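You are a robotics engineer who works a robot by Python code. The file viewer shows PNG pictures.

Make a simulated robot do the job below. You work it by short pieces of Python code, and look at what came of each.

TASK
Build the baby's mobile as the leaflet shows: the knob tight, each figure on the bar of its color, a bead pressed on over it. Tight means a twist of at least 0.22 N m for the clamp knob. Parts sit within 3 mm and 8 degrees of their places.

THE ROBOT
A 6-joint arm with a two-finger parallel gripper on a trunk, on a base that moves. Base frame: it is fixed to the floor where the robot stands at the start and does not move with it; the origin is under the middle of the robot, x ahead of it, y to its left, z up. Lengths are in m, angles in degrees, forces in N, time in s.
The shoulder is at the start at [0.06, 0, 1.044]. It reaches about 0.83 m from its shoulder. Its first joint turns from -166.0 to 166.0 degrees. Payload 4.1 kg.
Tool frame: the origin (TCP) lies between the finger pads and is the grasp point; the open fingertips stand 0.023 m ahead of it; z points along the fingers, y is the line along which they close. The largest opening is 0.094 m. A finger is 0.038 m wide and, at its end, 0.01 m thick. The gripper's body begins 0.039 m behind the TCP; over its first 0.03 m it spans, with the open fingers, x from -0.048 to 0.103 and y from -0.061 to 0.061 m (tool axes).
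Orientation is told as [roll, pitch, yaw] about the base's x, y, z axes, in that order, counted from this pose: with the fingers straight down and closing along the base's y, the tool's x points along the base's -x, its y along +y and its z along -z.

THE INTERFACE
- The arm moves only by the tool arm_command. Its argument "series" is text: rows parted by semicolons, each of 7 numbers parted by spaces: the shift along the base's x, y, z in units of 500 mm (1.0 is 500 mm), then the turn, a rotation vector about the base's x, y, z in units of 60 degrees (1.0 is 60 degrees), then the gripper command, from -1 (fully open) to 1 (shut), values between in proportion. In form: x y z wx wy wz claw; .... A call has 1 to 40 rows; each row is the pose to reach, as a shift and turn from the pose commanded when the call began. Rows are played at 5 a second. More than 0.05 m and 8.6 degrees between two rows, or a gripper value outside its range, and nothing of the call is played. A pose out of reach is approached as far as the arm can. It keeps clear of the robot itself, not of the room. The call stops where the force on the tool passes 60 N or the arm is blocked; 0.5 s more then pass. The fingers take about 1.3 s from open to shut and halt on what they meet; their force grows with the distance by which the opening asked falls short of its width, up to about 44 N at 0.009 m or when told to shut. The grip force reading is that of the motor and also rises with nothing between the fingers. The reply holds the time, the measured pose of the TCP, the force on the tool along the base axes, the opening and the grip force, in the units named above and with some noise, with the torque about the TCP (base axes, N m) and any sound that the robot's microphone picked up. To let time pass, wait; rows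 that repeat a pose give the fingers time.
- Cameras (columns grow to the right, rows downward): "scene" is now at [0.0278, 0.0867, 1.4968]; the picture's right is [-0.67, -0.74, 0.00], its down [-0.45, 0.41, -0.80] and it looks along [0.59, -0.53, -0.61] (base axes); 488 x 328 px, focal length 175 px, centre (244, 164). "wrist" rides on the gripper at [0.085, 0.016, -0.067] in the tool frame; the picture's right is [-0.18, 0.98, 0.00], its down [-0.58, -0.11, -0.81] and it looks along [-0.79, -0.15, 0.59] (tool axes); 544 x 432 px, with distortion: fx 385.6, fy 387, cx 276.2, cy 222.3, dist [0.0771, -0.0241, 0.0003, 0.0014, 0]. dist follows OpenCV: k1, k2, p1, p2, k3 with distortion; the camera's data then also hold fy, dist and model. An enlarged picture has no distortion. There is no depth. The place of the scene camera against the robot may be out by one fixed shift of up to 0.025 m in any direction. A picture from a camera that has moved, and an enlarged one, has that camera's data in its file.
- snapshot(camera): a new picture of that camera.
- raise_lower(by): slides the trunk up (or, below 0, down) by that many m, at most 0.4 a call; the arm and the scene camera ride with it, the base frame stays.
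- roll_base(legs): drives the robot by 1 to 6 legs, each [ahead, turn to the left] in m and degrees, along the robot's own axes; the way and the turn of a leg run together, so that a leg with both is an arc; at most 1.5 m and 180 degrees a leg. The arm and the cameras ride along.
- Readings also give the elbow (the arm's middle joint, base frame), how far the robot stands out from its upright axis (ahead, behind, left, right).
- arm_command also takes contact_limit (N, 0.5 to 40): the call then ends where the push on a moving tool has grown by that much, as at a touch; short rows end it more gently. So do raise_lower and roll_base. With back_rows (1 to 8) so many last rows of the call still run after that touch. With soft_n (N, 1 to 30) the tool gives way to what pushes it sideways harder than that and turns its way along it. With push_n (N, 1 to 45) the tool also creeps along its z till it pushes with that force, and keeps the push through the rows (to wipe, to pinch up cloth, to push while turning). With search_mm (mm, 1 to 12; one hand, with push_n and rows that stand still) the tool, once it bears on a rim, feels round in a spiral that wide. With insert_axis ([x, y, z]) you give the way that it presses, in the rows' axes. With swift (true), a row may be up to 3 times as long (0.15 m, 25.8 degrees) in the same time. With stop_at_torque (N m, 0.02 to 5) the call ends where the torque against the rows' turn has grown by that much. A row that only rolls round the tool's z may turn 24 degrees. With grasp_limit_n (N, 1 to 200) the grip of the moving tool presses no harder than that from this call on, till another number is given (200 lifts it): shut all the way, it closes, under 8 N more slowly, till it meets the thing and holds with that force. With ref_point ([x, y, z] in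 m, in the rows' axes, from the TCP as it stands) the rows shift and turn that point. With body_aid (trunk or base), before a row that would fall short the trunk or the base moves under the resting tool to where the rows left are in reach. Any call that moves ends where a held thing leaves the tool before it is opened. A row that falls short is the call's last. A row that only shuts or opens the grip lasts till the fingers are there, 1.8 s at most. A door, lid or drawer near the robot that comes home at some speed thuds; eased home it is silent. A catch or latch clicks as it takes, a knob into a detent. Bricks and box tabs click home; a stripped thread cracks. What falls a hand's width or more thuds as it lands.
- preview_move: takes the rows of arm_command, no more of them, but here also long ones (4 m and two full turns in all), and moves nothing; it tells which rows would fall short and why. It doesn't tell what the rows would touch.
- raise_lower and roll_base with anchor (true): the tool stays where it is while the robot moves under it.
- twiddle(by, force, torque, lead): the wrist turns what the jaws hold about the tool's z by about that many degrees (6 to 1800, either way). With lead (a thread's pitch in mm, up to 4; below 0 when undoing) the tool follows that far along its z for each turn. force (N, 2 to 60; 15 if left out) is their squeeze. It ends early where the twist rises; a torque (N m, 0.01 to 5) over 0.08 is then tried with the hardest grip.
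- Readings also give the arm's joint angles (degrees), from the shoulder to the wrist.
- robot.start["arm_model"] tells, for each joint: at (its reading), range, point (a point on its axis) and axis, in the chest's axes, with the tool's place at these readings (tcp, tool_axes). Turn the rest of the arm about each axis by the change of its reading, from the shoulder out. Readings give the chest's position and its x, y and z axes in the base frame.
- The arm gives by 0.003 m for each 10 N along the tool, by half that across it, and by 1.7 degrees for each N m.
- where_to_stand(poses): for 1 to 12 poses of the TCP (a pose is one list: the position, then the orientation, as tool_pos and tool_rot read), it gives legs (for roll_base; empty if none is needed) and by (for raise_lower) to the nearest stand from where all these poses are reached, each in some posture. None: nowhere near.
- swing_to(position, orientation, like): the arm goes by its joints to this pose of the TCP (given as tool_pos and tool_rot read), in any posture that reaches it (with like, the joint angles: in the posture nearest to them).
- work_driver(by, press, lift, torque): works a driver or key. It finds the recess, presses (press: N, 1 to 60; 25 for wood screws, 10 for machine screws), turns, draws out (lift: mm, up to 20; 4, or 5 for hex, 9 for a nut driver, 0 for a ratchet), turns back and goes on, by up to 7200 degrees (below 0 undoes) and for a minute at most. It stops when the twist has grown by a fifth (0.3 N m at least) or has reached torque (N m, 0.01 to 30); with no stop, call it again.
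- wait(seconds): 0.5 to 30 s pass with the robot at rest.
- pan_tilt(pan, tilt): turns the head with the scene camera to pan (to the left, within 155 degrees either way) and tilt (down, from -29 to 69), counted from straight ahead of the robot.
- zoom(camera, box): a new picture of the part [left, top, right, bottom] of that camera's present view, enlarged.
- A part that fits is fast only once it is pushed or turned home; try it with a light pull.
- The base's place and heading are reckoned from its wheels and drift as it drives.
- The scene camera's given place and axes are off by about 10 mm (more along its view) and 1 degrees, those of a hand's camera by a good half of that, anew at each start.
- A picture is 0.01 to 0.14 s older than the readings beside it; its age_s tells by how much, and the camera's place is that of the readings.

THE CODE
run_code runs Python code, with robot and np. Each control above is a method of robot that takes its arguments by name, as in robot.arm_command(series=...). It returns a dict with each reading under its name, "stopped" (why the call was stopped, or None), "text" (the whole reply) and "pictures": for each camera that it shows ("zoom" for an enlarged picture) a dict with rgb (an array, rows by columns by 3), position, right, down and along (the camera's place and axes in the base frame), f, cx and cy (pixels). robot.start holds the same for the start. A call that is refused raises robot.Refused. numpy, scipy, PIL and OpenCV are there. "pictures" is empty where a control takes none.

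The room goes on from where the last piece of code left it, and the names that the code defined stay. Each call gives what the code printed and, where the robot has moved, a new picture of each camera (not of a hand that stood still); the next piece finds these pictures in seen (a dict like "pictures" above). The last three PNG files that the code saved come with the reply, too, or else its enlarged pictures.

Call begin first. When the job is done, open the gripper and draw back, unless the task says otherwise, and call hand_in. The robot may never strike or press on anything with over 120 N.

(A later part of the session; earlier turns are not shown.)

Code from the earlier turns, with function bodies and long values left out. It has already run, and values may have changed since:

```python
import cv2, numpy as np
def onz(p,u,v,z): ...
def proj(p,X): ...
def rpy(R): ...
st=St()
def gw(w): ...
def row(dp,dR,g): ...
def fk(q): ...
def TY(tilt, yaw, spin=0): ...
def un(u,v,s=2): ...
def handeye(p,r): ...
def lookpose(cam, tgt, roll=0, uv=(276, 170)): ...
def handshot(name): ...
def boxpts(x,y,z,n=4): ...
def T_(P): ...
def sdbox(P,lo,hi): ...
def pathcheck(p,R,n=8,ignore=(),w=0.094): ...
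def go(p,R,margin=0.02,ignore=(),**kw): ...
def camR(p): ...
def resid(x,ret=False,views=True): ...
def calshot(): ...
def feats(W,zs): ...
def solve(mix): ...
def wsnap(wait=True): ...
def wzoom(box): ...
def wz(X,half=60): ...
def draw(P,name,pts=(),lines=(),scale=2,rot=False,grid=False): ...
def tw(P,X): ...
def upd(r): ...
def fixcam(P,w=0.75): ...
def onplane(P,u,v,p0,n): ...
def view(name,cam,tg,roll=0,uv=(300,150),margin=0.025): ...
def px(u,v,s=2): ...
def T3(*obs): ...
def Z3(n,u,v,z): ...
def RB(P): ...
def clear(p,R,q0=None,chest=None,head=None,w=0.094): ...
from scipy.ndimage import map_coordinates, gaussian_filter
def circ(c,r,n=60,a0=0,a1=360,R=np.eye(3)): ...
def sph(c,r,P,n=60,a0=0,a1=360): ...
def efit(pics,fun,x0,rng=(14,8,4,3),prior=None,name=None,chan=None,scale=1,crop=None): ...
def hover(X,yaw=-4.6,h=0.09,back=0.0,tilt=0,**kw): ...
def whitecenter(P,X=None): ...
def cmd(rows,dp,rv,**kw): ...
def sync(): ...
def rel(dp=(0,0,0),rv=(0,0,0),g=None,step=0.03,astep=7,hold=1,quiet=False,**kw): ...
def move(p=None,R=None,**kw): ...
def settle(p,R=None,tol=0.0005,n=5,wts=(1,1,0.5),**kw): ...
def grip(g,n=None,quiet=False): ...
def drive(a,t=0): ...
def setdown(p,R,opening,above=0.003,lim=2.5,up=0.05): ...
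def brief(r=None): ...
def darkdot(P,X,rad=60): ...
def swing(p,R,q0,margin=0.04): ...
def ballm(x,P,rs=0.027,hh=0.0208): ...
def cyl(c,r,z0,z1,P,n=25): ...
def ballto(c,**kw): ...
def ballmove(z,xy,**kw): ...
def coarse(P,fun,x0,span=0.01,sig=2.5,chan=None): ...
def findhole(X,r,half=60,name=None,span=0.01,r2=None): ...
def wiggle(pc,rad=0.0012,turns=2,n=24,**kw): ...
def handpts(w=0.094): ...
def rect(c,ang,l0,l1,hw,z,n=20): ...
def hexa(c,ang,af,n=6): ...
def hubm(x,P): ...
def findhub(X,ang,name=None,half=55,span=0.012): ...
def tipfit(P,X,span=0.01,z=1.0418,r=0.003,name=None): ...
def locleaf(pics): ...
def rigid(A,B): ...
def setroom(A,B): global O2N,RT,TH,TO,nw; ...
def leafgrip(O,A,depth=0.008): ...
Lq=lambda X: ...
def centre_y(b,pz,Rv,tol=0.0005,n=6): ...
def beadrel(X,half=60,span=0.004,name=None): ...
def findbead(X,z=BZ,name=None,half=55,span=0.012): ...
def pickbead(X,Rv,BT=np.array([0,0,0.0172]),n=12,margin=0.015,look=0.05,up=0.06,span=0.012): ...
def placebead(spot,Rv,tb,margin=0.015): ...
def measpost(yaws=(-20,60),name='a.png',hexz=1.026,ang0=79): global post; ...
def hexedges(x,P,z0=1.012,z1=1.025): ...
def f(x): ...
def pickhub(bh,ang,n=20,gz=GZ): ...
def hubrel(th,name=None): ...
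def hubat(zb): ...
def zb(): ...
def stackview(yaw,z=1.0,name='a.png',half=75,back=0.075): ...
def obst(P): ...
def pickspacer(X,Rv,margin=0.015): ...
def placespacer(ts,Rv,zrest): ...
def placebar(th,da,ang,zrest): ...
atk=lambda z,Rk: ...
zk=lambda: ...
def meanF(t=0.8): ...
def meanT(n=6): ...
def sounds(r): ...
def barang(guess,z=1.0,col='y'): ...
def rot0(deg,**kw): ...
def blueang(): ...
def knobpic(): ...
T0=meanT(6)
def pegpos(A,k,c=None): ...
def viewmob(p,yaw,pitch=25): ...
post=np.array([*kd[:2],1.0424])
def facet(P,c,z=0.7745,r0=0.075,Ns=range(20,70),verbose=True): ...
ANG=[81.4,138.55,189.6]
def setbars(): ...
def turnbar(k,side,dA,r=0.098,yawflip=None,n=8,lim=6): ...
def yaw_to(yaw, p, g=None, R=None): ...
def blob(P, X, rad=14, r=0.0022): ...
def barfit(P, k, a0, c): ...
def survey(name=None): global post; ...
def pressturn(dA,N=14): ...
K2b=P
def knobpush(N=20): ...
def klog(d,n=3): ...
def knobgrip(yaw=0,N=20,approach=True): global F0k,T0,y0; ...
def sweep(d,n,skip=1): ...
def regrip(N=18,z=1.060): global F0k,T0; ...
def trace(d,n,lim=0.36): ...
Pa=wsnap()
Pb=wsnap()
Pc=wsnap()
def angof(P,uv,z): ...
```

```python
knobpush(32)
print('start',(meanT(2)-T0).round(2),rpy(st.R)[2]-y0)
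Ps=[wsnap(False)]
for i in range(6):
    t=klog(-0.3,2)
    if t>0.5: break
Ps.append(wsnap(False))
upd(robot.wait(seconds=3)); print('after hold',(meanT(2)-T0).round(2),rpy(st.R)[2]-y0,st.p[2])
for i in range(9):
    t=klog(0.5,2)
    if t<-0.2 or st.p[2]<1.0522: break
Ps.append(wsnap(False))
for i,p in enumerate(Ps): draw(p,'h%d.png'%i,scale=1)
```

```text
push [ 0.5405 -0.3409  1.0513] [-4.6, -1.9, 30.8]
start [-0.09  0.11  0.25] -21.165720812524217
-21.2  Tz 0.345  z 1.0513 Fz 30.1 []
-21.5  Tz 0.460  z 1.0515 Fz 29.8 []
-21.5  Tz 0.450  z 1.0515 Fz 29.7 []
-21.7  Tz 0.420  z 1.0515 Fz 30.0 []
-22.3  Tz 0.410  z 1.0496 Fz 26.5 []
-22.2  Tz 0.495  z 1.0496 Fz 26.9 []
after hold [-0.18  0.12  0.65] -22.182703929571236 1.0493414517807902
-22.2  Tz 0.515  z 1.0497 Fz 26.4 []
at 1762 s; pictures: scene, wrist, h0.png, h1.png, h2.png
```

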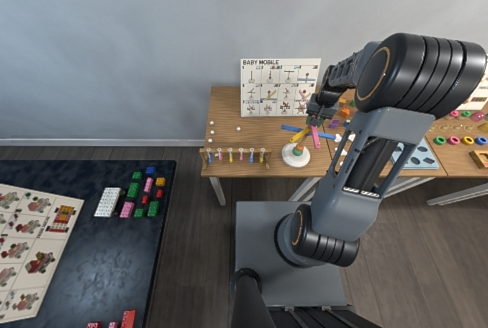

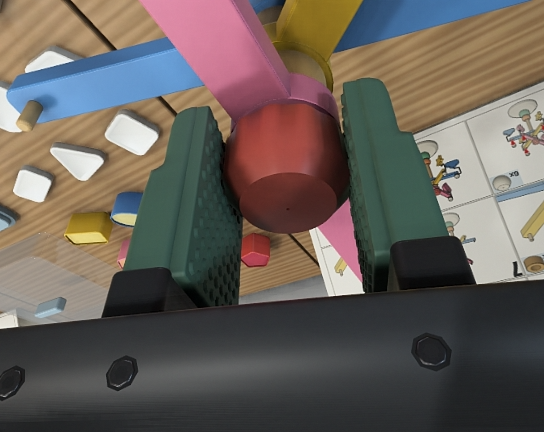

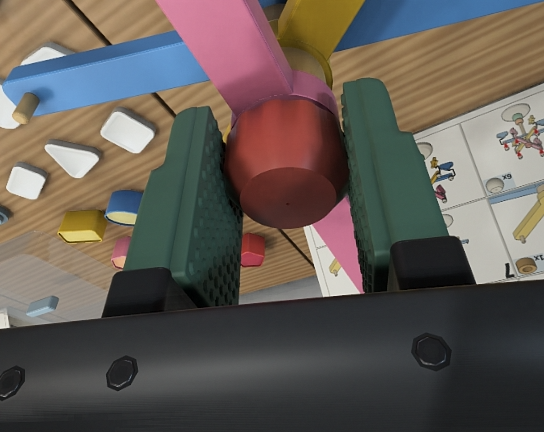

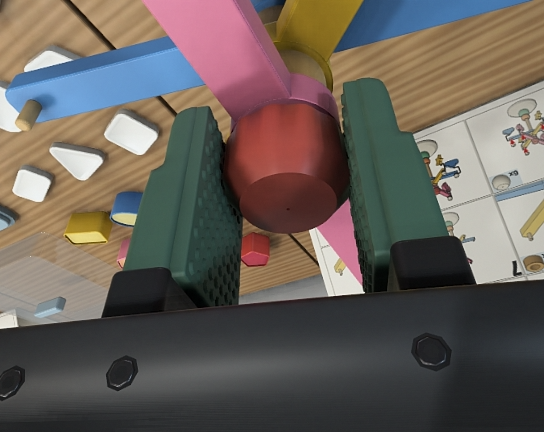

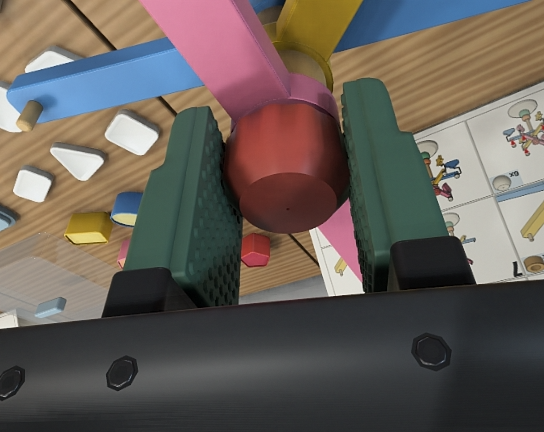

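```python
upd(robot.arm_command(series='; '.join([row([0,0,0.002*(i+1)],[0,0,0.25*(i+1)],1) for i in range(4)]+[row([0,0,0.008],[0,0,1],1)]))); print(st.p,st.r['contact_force'],np.array(st.r['wrist_torque'])-T0)
regrip(N=12)
Pa=wsnap(); print('y',rpy(st.R)[2]-y0,(meanT(3)-T0).round(3))
for i in range(8):
    t=klog(0.4,3)
    if t<-0.17: break
Pb=wsnap(); draw(Pa,'a.png',scale=1); draw(Pb,'b.png',scale=1)
```

```text
[ 0.541  -0.3403  1.0497] [-2.0, -1.6, 6.5] [-0.247 -0.115  0.1  ]
dot [ 0.5411 -0.3411  1.0516]
push [ 0.5413 -0.341   1.0596] [-0.6, 0.8, 14.4]
y -21.37021828262237 [-0.055  0.098  0.229]
-21.0  Tz 0.179  z 1.0595 Fz 13.2 []
-20.6  Tz 0.089  z 1.0595 Fz 12.5 []
-20.2  Tz 0.115  z 1.0594 Fz 13.3 []
-19.8  Tz 0.122  z 1.0594 Fz 13.4 []
-19.6  Tz 0.119  z 1.0595 Fz 13.7 []
-19.0  Tz 0.069  z 1.0598 Fz 11.6 []
-18.7  Tz 0.072  z 1.0592 Fz 11.6 []
-18.2  Tz 0.035  z 1.0595 Fz 10.0 []
at 1801 s; pictures: scene, wrist, a.png, b.png
```

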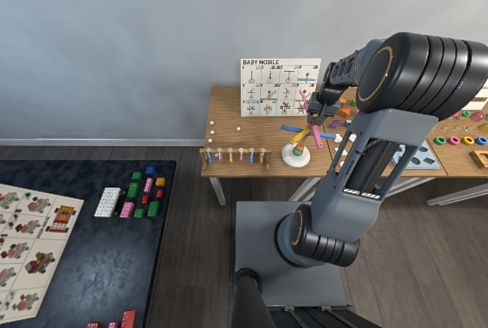

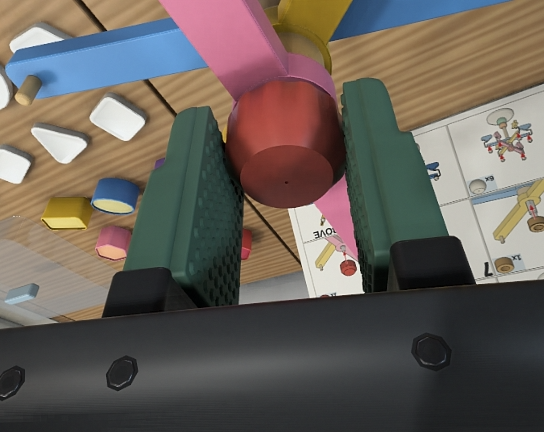

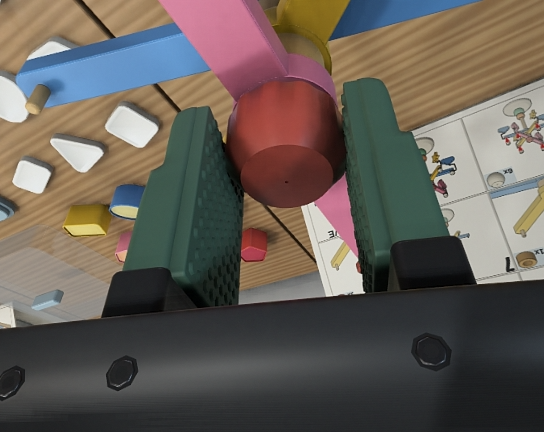

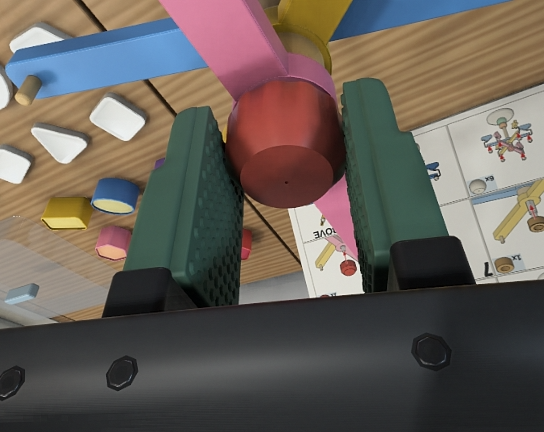

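```python
knobpush(15)
for i in range(14):
    t=klog(0.4,3)
    if t<-0.17: break
Pb=wsnap(); draw(Pb,'b.png',scale=1)
```

```text
push [ 0.5414 -0.3413  1.0594] [-1.2, 0.2, 14.5]
-18.1  Tz 0.115  z 1.0594 Fz 15.4 []
-17.6  Tz 0.005  z 1.0592 Fz 15.6 []
-17.0  Tz 0.012  z 1.0596 Fz 15.4 []
-17.0  Tz 0.019  z 1.0594 Fz 12.6 []
-16.5  Tz 0.012  z 1.0591 Fz 13.2 []
-16.0  Tz -0.008  z 1.0593 Fz 13.0 []
-15.5  Tz -0.001  z 1.0590 Fz 13.3 []
-15.1  Tz -0.031  z 1.0585 Fz 14.0 []
-14.6  Tz -0.008  z 1.0588 Fz 12.7 []
-14.7  Tz -0.001  z 1.0589 Fz 12.7 []
-14.3  Tz -0.075  z 1.0589 Fz 13.4 []
-13.7  Tz -0.011  z 1.0587 Fz 13.9 []
-13.3  Tz 0.019  z 1.0584 Fz 13.7 []
-12.8  Tz -0.021  z 1.0584 Fz 14.3 []
at 1832 s; pictures: scene, wrist, b.png
```

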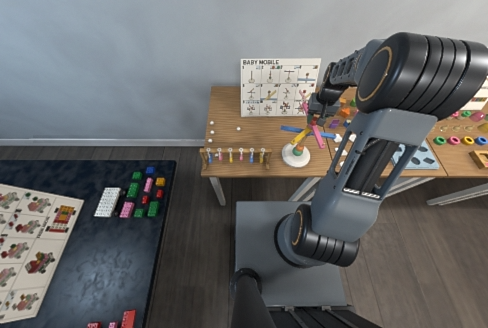

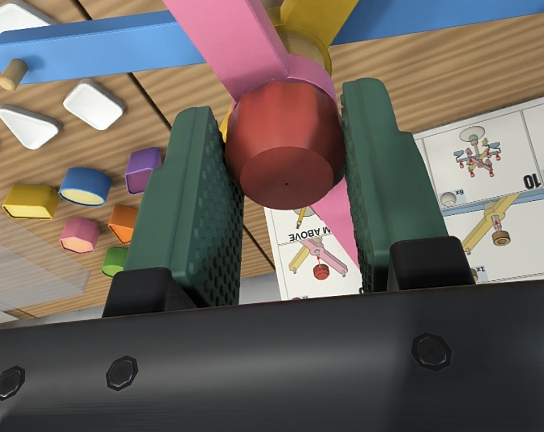

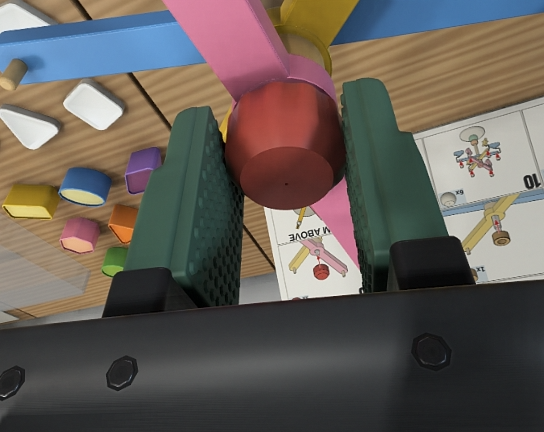

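```python
for d,lim in ((8,0.12),(-8,0.15),(8,0.2),(-8,0.25)):
    ya=rpy(st.R)[2]-y0
    r=upd(robot.arm_command(series='; '.join([row([0,0,0],[0,0,d],1)]*3),stop_at_torque=lim))
    print(d,lim,'from %.1f to %.1f'%(ya,rpy(st.R)[2]-y0),r['stopped'],(np.array(r['wrist_torque'])-T0).round(2),st.p[2].round(4))
    upd(robot.wait(seconds=1))
    if rpy(st.R)[2]-y0>-3 and d<0 or rpy(st.R)[2]-y0<-17: break
print(r['text'])
```

```text
8 0.12 from -12.8 to -11.3 stopped in row 2: the torque grew by the amount asked; the commanded pose is now the measured one [-0.05 -0.04  0.05] 1.0586
-8 0.15 from -11.3 to -13.5 stopped in row 2: the torque grew by the amount asked; the commanded pose is now the measured one [-0.02 -0.04 -0.06] 1.0587
8 0.2 from -13.2 to -9.0 stopped in row 2: the torque grew by the amount asked; the commanded pose is now the measured one [-0.08 -0.    0.17] 1.0586
-8 0.25 from -9.2 to -13.7 stopped in row 2: the torque grew by the amount asked; the commanded pose is now the measured one [-0.    0.02 -0.05] 1.0586
time_s: 1838.0
tool_pos: [0.5423, -0.3404, 1.0584]
tool_rot: [0.0, -0.2, -13.5]
contact_force: [-0.4, 0.4, -0.1]
wrist_torque: [-0.01, 0.02, -0.05]
width: 0.034
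grip_force: 39.2
joint angles: [14.3, 25.0, 0.0, 105.5, -0.2, 49.2, -3.8]
elbow: [0.2742, -0.2577, 1.4282]
joints allow a turn about the tool's z of: [170.0, -160.0]
trunk travel left (down, up): [-0.589, 0.001]
robot x, y, heading: [0.0591, -0.2031, -3.0]
stands out: [0.542, 0.259, 0.276, 0.268]
chest position: [0.057, -0.2047, 1.1591]
chest axes: [[0.9986, -0.0531, 0.0], [0.0531, 0.9986, 0.0], [0.0, 0.0, 1.0]]
head pan, tilt: [-0.1, 62.1]
stopped in row 2: the torque grew by the amount asked; the commanded pose is now the measured one
at 1839 s; pictures: scene, wrist
```

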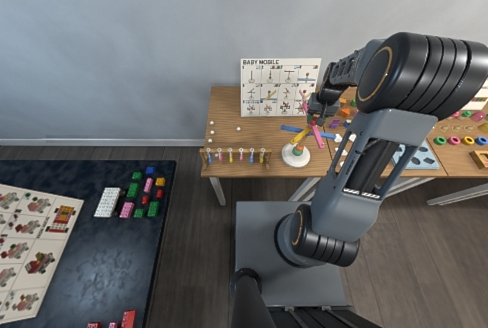

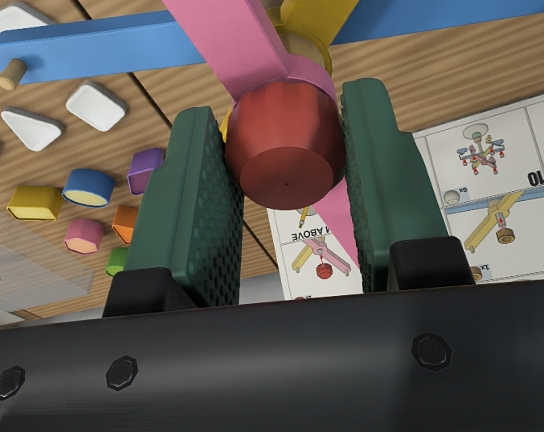

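```python
upd(robot.arm_command(series='; '.join([row([0,0,0],[0,0,0],gw(0.056))]*3))); st.grip=gw(0.056); sync(); rel([0,0,0.035],step=0.01,quiet=True)
for d,lim in ((8,0.06),(-8,0.06),(8,0.12),(-8,0.12),(8,0.2),(-8,0.25)):
    ya=rpy(st.R)[2]-y0
    r=upd(robot.arm_command(series='; '.join([row([0,0,0],[0,0,d],st.grip)]*3),stop_at_torque=lim))
    print(d,lim,'from %.1f to %.1f'%(ya,rpy(st.R)[2]-y0),r['stopped'])
    upd(robot.wait(seconds=1))
sync(); rel([0,0,0.06],quiet=True)
P=survey('sv.png'); draw(P,'kn.png',scale=1)
```

```text
8 0.06 from -13.6 to -5.7 None
-8 0.06 from -5.7 to -13.3 None
8 0.12 from -13.2 to -5.6 None
-8 0.12 from -5.7 to -13.2 None
8 0.2 from -13.2 to -5.6 None
-8 0.25 from -5.7 to -13.3 None
post [ 0.5422 -0.3404] bars [73.91, 127.97, 184.31] as blue [73.9 68.  64.3] facet 2.4 0.06
at 1856 s; pictures: scene, wrist, sv.png, kn.png
```

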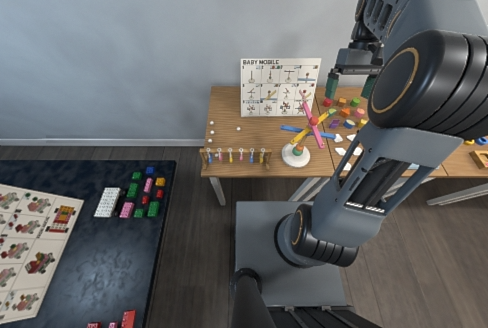

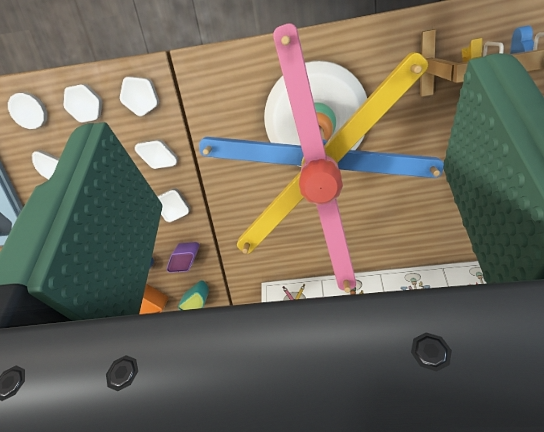

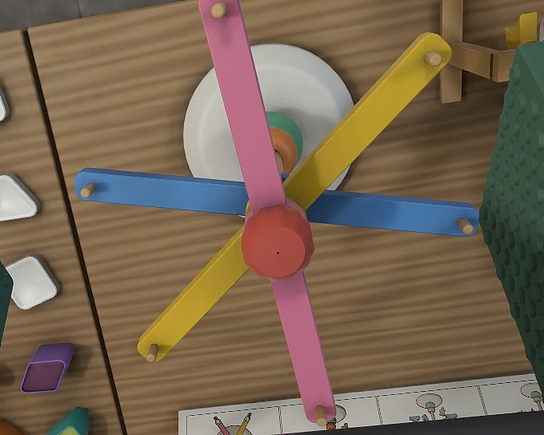

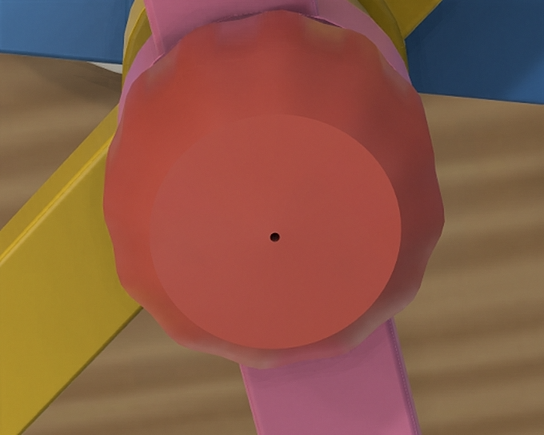

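```python
K3=P
knobgrip(-13.5,N=18)
for lim in (0.4,):
    ya=rpy(st.R)[2]; Tb=(meanT(3)-T0)[2]
    r=upd(robot.arm_command(series='; '.join([row([0,0,0],[0,0,-2*(i+1)],1) for i in range(3)]+[row([0,0,0],[0,0,-6],1)]),stop_at_torque=lim))
    print('before %.2f'%Tb,lim,'turned %.1f'%(rpy(st.R)[2]-ya),r['stopped'],(np.array(r['wrist_torque'])-T0).round(2),st.p[2].round(4),sounds(r))
for i in range(4): r=upd(robot.wait(seconds=0.5)); print(round(r['wrist_torque'][2]-T0[2],2),round(rpy(st.R)[2]-ya,1),end='; ')
upd(robot.arm_command(series='; '.join([row([0,0,0],[0,0,0],gw(0.056))]*3))); st.grip=gw(0.056); sync(); rel([0,0,0.09],step=0.015,quiet=True)
P=survey('sv.png'); draw(P,'kn.png',scale=1); K4=P
```

```text
dot [ 0.5419 -0.3407  1.0516]
[ 0.13  0.28 -0.25]
gripped 0.0338 [-0.024  0.018  0.008] [0.6 3.3 0.1]
push [ 0.5423 -0.3404  1.0579] [-1.8, 3.5, 18.5]
before 0.02 0.4 turned -5.5 None [-0.01  0.08  0.17] 1.0574 []
0.14 -5.6; 0.11 -5.6; 0.14 -5.6; 0.13 -5.6; post [ 0.5414 -0.3401] bars [72.75, 125.69, 180.36] as blue [72.8 65.7 60.4] facet 2.22 0.062
at 1888 s; pictures: scene, wrist, sv.png, kn.png
```

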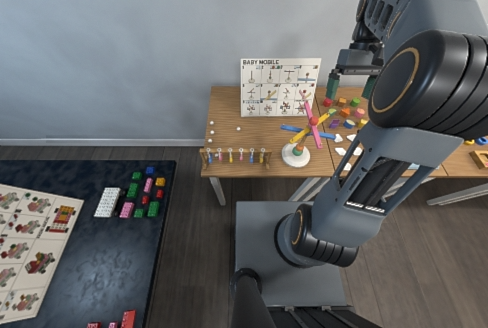

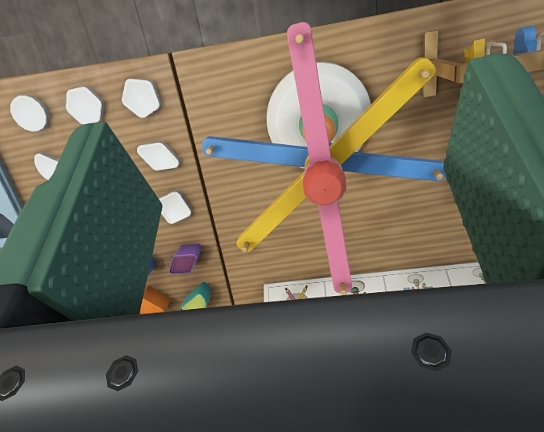

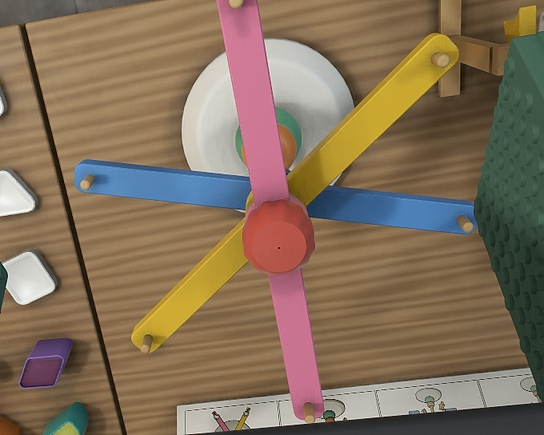

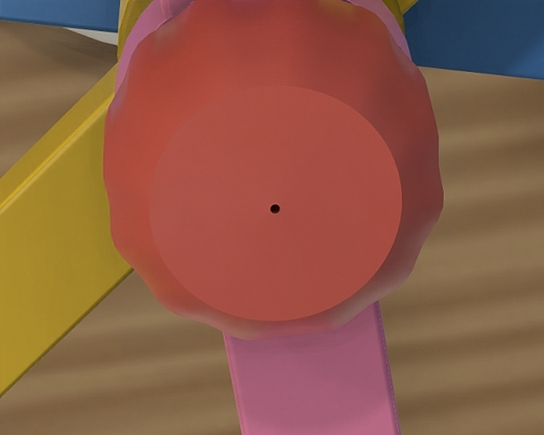

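```python
knobgrip(-19,N=15)
y1=rpy(st.R)[2]; rot0(4); upd(robot.wait(seconds=1.5))
def pas(d,rate,lim):
    ya=rpy(st.R)[2]; Tb=(meanT(2)-T0)[2]; n=max(1,int(round(abs(d)/rate/0.2)))
    r=upd(robot.arm_command(series='; '.join([row([0,0,0],[0,0,d*(i+1)/n],1) for i in range(n)]+[row([0,0,0],[0,0,d],1)]),stop_at_torque=lim))
    print('rate',rate,'lim',lim,'before %.2f'%Tb,'from %.1f to %.1f'%(ya-y1,rpy(st.R)[2]-y1),'STOP' if r['stopped'] else 'free','after %.2f'%(r['wrist_torque'][2]-T0[2]),'Fz',r['contact_force'][2],st.p[2].round(4),sounds(r))
    if r['stopped']: upd(robot.arm_command(series='; '.join([row([0,0,0],[0,0,0],1)]*7),push_n=15))
    return bool(r['stopped'])
for rate,lim in ((10,0.3),(10,0.24),(10,0.18),(10,0.12),(25,0.4),(25,0.32),(25,0.25)):
    cur=rpy(st.R)[2]-y1; d=6 if cur<7 else -6
    pas(d,rate,lim)
    if st.p[2]<1.0535: break
```

```text
dot [ 0.5413 -0.34    1.0516]
[ 0.72  0.76 -0.37]
gripped 0.0339 [ 0.038 -0.011  0.019] [0.6 3.3 0.2]
push [ 0.5408 -0.3399  1.0587] [-1.1, 2.9, 15.3]
rate 10 lim 0.3 before -0.03 from 3.8 to 9.6 free after -0.07 Fz 13.0 1.0586 []
rate 10 lim 0.24 before -0.01 from 9.6 to 8.5 STOP after -0.04 Fz -0.4 1.0579 []
rate 10 lim 0.18 before -0.01 from 8.6 to 7.9 STOP after -0.07 Fz 1.1 1.0584 []
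rate 10 lim 0.12 before 0.04 from 8.0 to 7.7 STOP after -0.06 Fz 2.2 1.0589 []
rate 25 lim 0.4 before 0.07 from 7.8 to 2.3 free after 0.22 Fz 15.4 1.059 []
rate 25 lim 0.32 before 0.07 from 2.3 to 7.0 free after -0.17 Fz 14.5 1.0582 []
rate 25 lim 0.25 before -0.02 from 7.0 to 5.2 STOP after -0.07 Fz -0.2 1.0578 []
at 1932 s; pictures: scene, wrist, 2353_zoom.png
```

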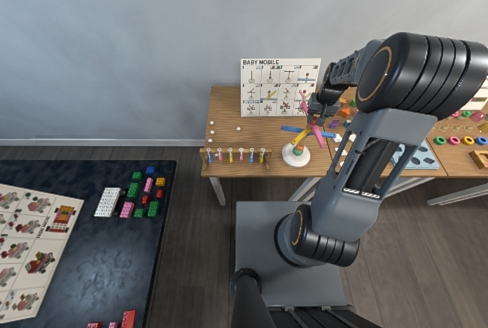

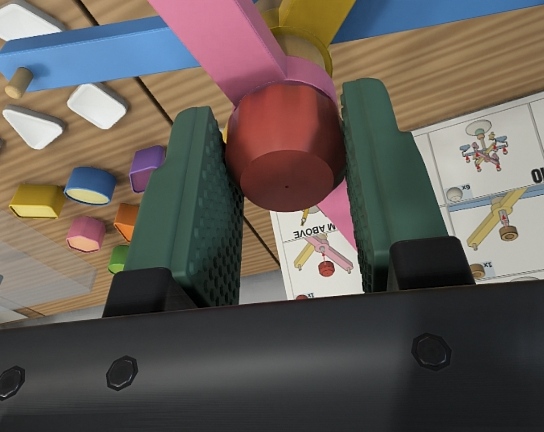

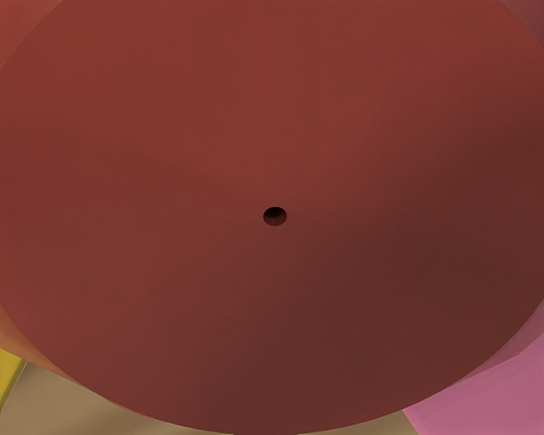

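```python
def letgo():
    upd(robot.arm_command(series='; '.join([row([0,0,0],[0,0,0],gw(0.056))]*3))); st.grip=gw(0.056); sync(); rel([0,0,0.09],step=0.015,quiet=True)
letgo()
P=survey('sv.png'); K5=P
def lobes(P,z=1.046,verbose=True):
    # phase of the knob's 12 lobes from its outline (far half), same view each time
    kd=onz(P,*darkdot(P,[*post[:2],1.0516],90),1.0516); rgb=P['rgb'].astype(float); red=gaussian_filter((rgb[...,0]-rgb[...,1]*1.0)/(rgb.sum(2)+30),1.0)
    th=np.radians(np.arange(-75,76,0.5)); rs=np.arange(0.0145,0.0215,0.00002)
    X=np.stack([kd[0]+rs[None]*np.cos(th)[:,None],kd[1]+rs[None]*np.sin(th)[:,None],np.full((len(th),len(rs)),z)],-1)
    uv=proj(P,X.reshape(-1,3)).reshape(len(th),len(rs),2); G=np.stack([np.gradient(map_coordinates(gaussian_filter(rgb[...,j],1.0),[uv[...,1],uv[...,0]],order=3,mode='nearest'),axis=1) for j in range(3)],-1)
    r=rs[np.linalg.norm(G,axis=-1).argmax(1)]; B=np.c_[np.ones(len(th)),*[f(m*th) for m in (1,2,12) for f in(np.cos,np.sin)]]; w=np.ones(len(th),bool)
    for it in range(6):
        s=np.linalg.lstsq(B[w],r[w],rcond=None)[0]; e=r-B@s; w=abs(e)<max(0.00012,1.5*e[w].std())
    return round(float(np.degrees(np.arctan2(s[-1],s[-2]))/12%30),1),round(float(np.hypot(*s[-2:])*1000),2),int(w.sum())
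pk=post.copy()
for n,K in (('K2b',K2b),('K3',K3),('K4',K4),('K5',K5)): print(n,lobes(K))
draw(K5,'kn.png',scale=1)
```

```text
post [ 0.5427 -0.3413] bars [75.64, 130.48, 187.1] as blue [75.6 70.5 67.1] facet 3.84 0.065
K2b (2.4, 0.15, 166)
K3 (17.5, 0.21, 135)
K4 (11.7, 0.15, 143)
K5 (16.5, 0.15, 142)
at 1939 s; pictures: scene, wrist, sv.png, kn.png
```

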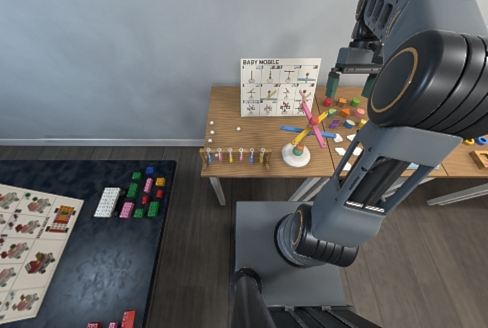

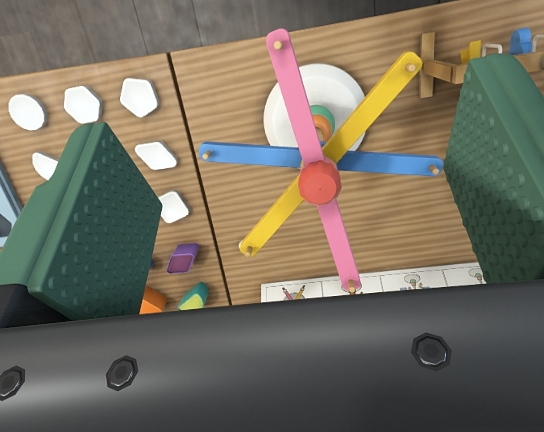

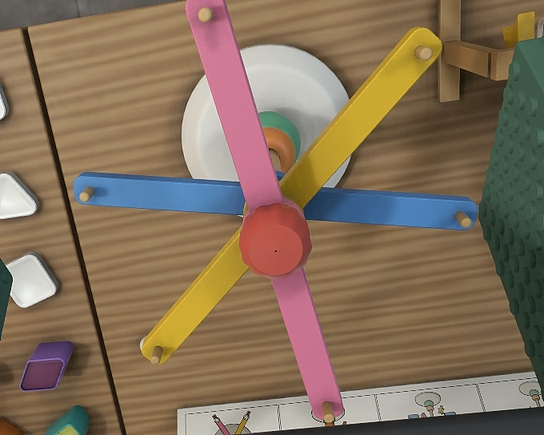

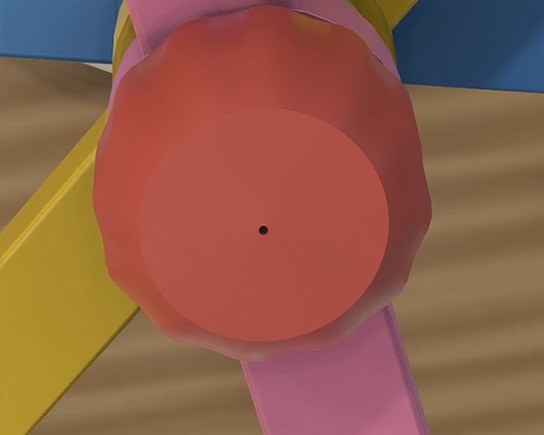

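```python
def state():
    P=survey(); fa=facet(wz([*post[:2],0.775],70),post[:2],Ns=[48],verbose=False)[2]; lb=lobes(P)
    hexa=67.5+fa
    print('rel hex',np.round([ANG[0]-hexa,ANG[1]-60-hexa,ANG[2]-120-hexa],1),'knob from stop',round((lb[0]-fa-9.5+10)%30-10,1),lb)
turnbar(0,0,-7)
state()
```

```text
turned -6.7 torque about post 0.079 None
post [ 0.5437 -0.3416] bars [69.12, 124.72, 183.19] as blue [69.1 64.7 63.2] facet 1.22 0.055
rel hex [ 0.4 -4.  -5.5] knob from stop 1.9 (12.6, 0.14, 154)
at 1968 s; pictures: scene, wrist, 2436_zoom.png, 2437_zoom.png, 2438_zoom.png
```

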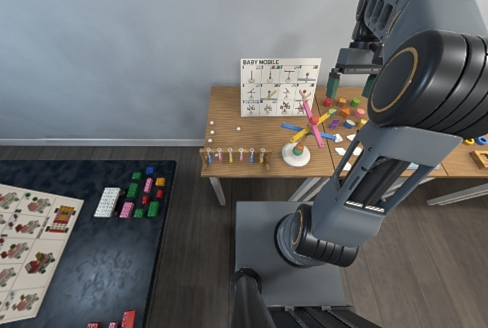

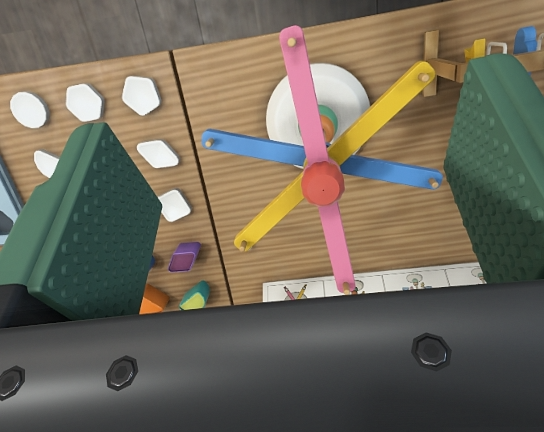

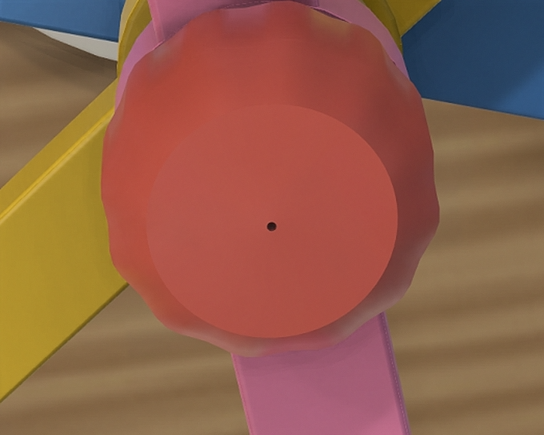

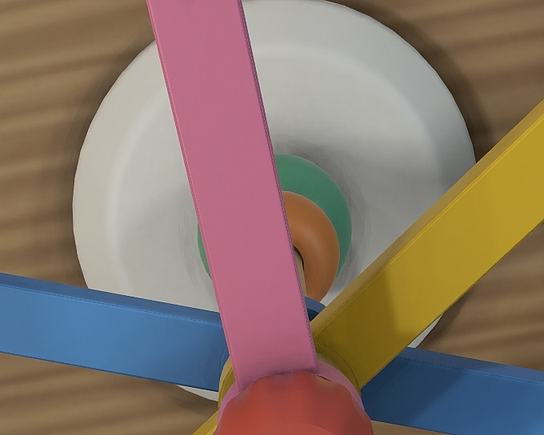

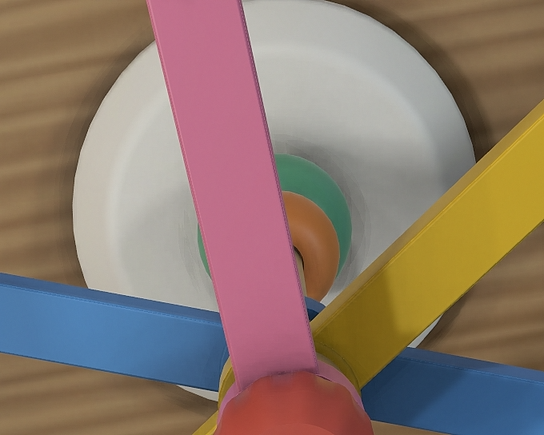

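```python
def pressturn2(dA,N=20,rows_=2):
    yaw=ANG[2]-90-dA/2; Rg=TY(0,yaw)
    yaw_to(yaw,[*post[:2],1.12],g=gw(0.056)); go([*post[:2],1.058],Rg,quiet=True,margin=0.002,ignore=('post',),step=0.01); settle([*post[:2],1.056],Rg)
    T0=meanT(3); r=rel([0,0,-0.008],step=0.0006,contact_limit=3,quiet=True); print('touch',st.p[2].round(4)); assert abs(st.p[2]-1.051)<0.003
    r=upd(robot.arm_command(series='; '.join([row([0,0,0],[0,0,0],st.grip)]*10),push_n=N)); sync(); ya=rpy(st.R)[2]
    rows=[row([0,0,0],[0,0,dA*(j+1)/rows_],st.grip) for j in range(rows_)]
    r=upd(robot.arm_command(series='; '.join(rows+[rows[-1]]))); T=np.array(r['wrist_torque'])-T0
    print((rpy(st.R)[2]-ya).round(1),T.round(2),r['contact_force'],sounds(r))
    upd(robot.arm_command(series='; '.join([row([0,0,0.004*(j+1)],[0,0,0],st.grip) for j in range(4)]))); sync(); rel([0,0,0.07],quiet=True,step=0.02)
pressturn2(6)
state()
```

```text
p [ 0.5432 -0.3415  1.0503] rpy [-0.2, -0.1, 89.9] F [-0.1, 0.3, 1.0] T [-0.01, 0.0, 0.07] w 0.0561 g 0.0 J [14.5, 26.1, 0.0, 105.4, 0.2, 48.4, -107.6] STOP stopped in row 15: the force on the tool changed by as much as was asked; the commanded po
touch 1.0503
5.1 [ 0.05  0.23 -0.28] [-1.3, -0.2, 18.6] []
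post [ 0.5443 -0.3429] bars [73.09, 129.05, 188.8] as blue [73.1 69.1 68.8] facet 1.39 0.062
rel hex [ 4.2  0.2 -0.1] knob from stop 8.5 (19.4, 0.21, 152)
at 1990 s; pictures: scene, wrist, 2456_zoom.png, 2457_zoom.png, 2458_zoom.png
```

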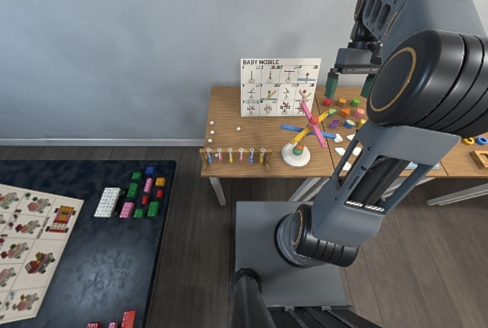

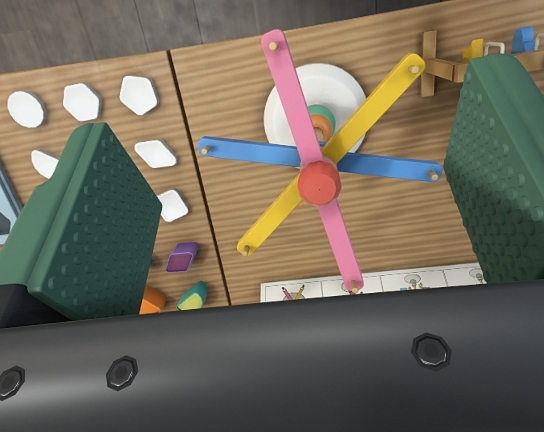

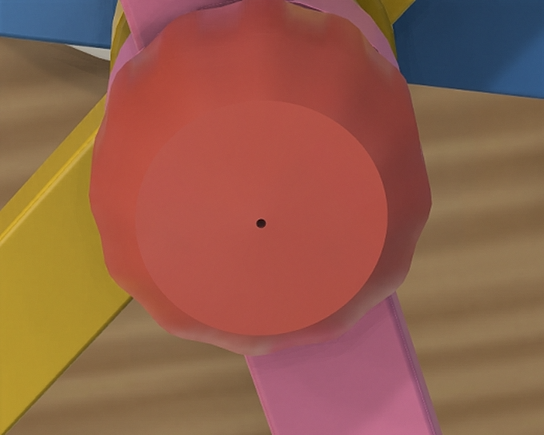

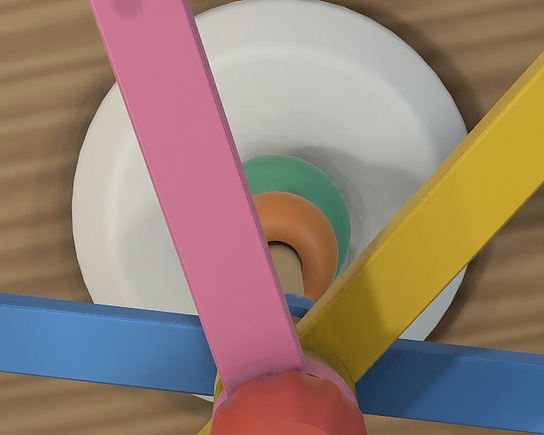

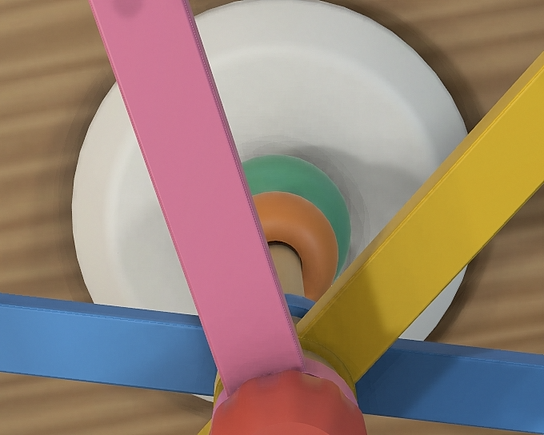

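```python
turnbar(0,0,-5)
state()
P=survey(); lb=lobes(P)[0]
knobgrip(-13,N=15)
ya=rpy(st.R)[2]
r=upd(robot.arm_command(series='; '.join([row([0,0,0],[0,0,-1.1*(i+1)],1) for i in range(3)]+[row([0,0,0],[0,0,-3.3],1)]*3),stop_at_torque=0.5)); print(rpy(st.R)[2]-ya,r['stopped'],np.array(r['wrist_torque'])-T0)
letgo(); state()
```

```text
turned -5.0 torque about post 0.099 None
post [ 0.5466 -0.3426] bars [68.79, 125.18, 185.81] as blue [68.8 65.2 65.8] facet 6.25 0.06
rel hex [-5.  -8.6 -8. ] knob from stop -0.1 (15.7, 0.13, 151)
post [ 0.5464 -0.3428] bars [68.8, 125.42, 185.79] as blue [68.8 65.4 65.8] facet 6.4 0.06
dot [ 0.5461 -0.3425  1.0516]
[-0.1  -0.46  0.55]
gripped 0.0341 [ 0.012 -0.032 -0.012] [ 0.  -0.6  0.1]
push [ 0.5464 -0.3427  1.0587] [-0.9, 0.3, 15.0]
-2.8590923120825344 None [-0.005   0.0275  0.055 ]
post [ 0.5464 -0.3425] bars [68.29, 123.92, 183.8] as blue [68.3 63.9 63.8] facet 6.31 0.057
rel hex [ -5.5  -9.9 -10. ] knob from stop -2.6 (13.2, 0.18, 134)
at 2055 s; pictures: scene, wrist, 2530_zoom.png, 2531_zoom.png, 2532_zoom.png
```

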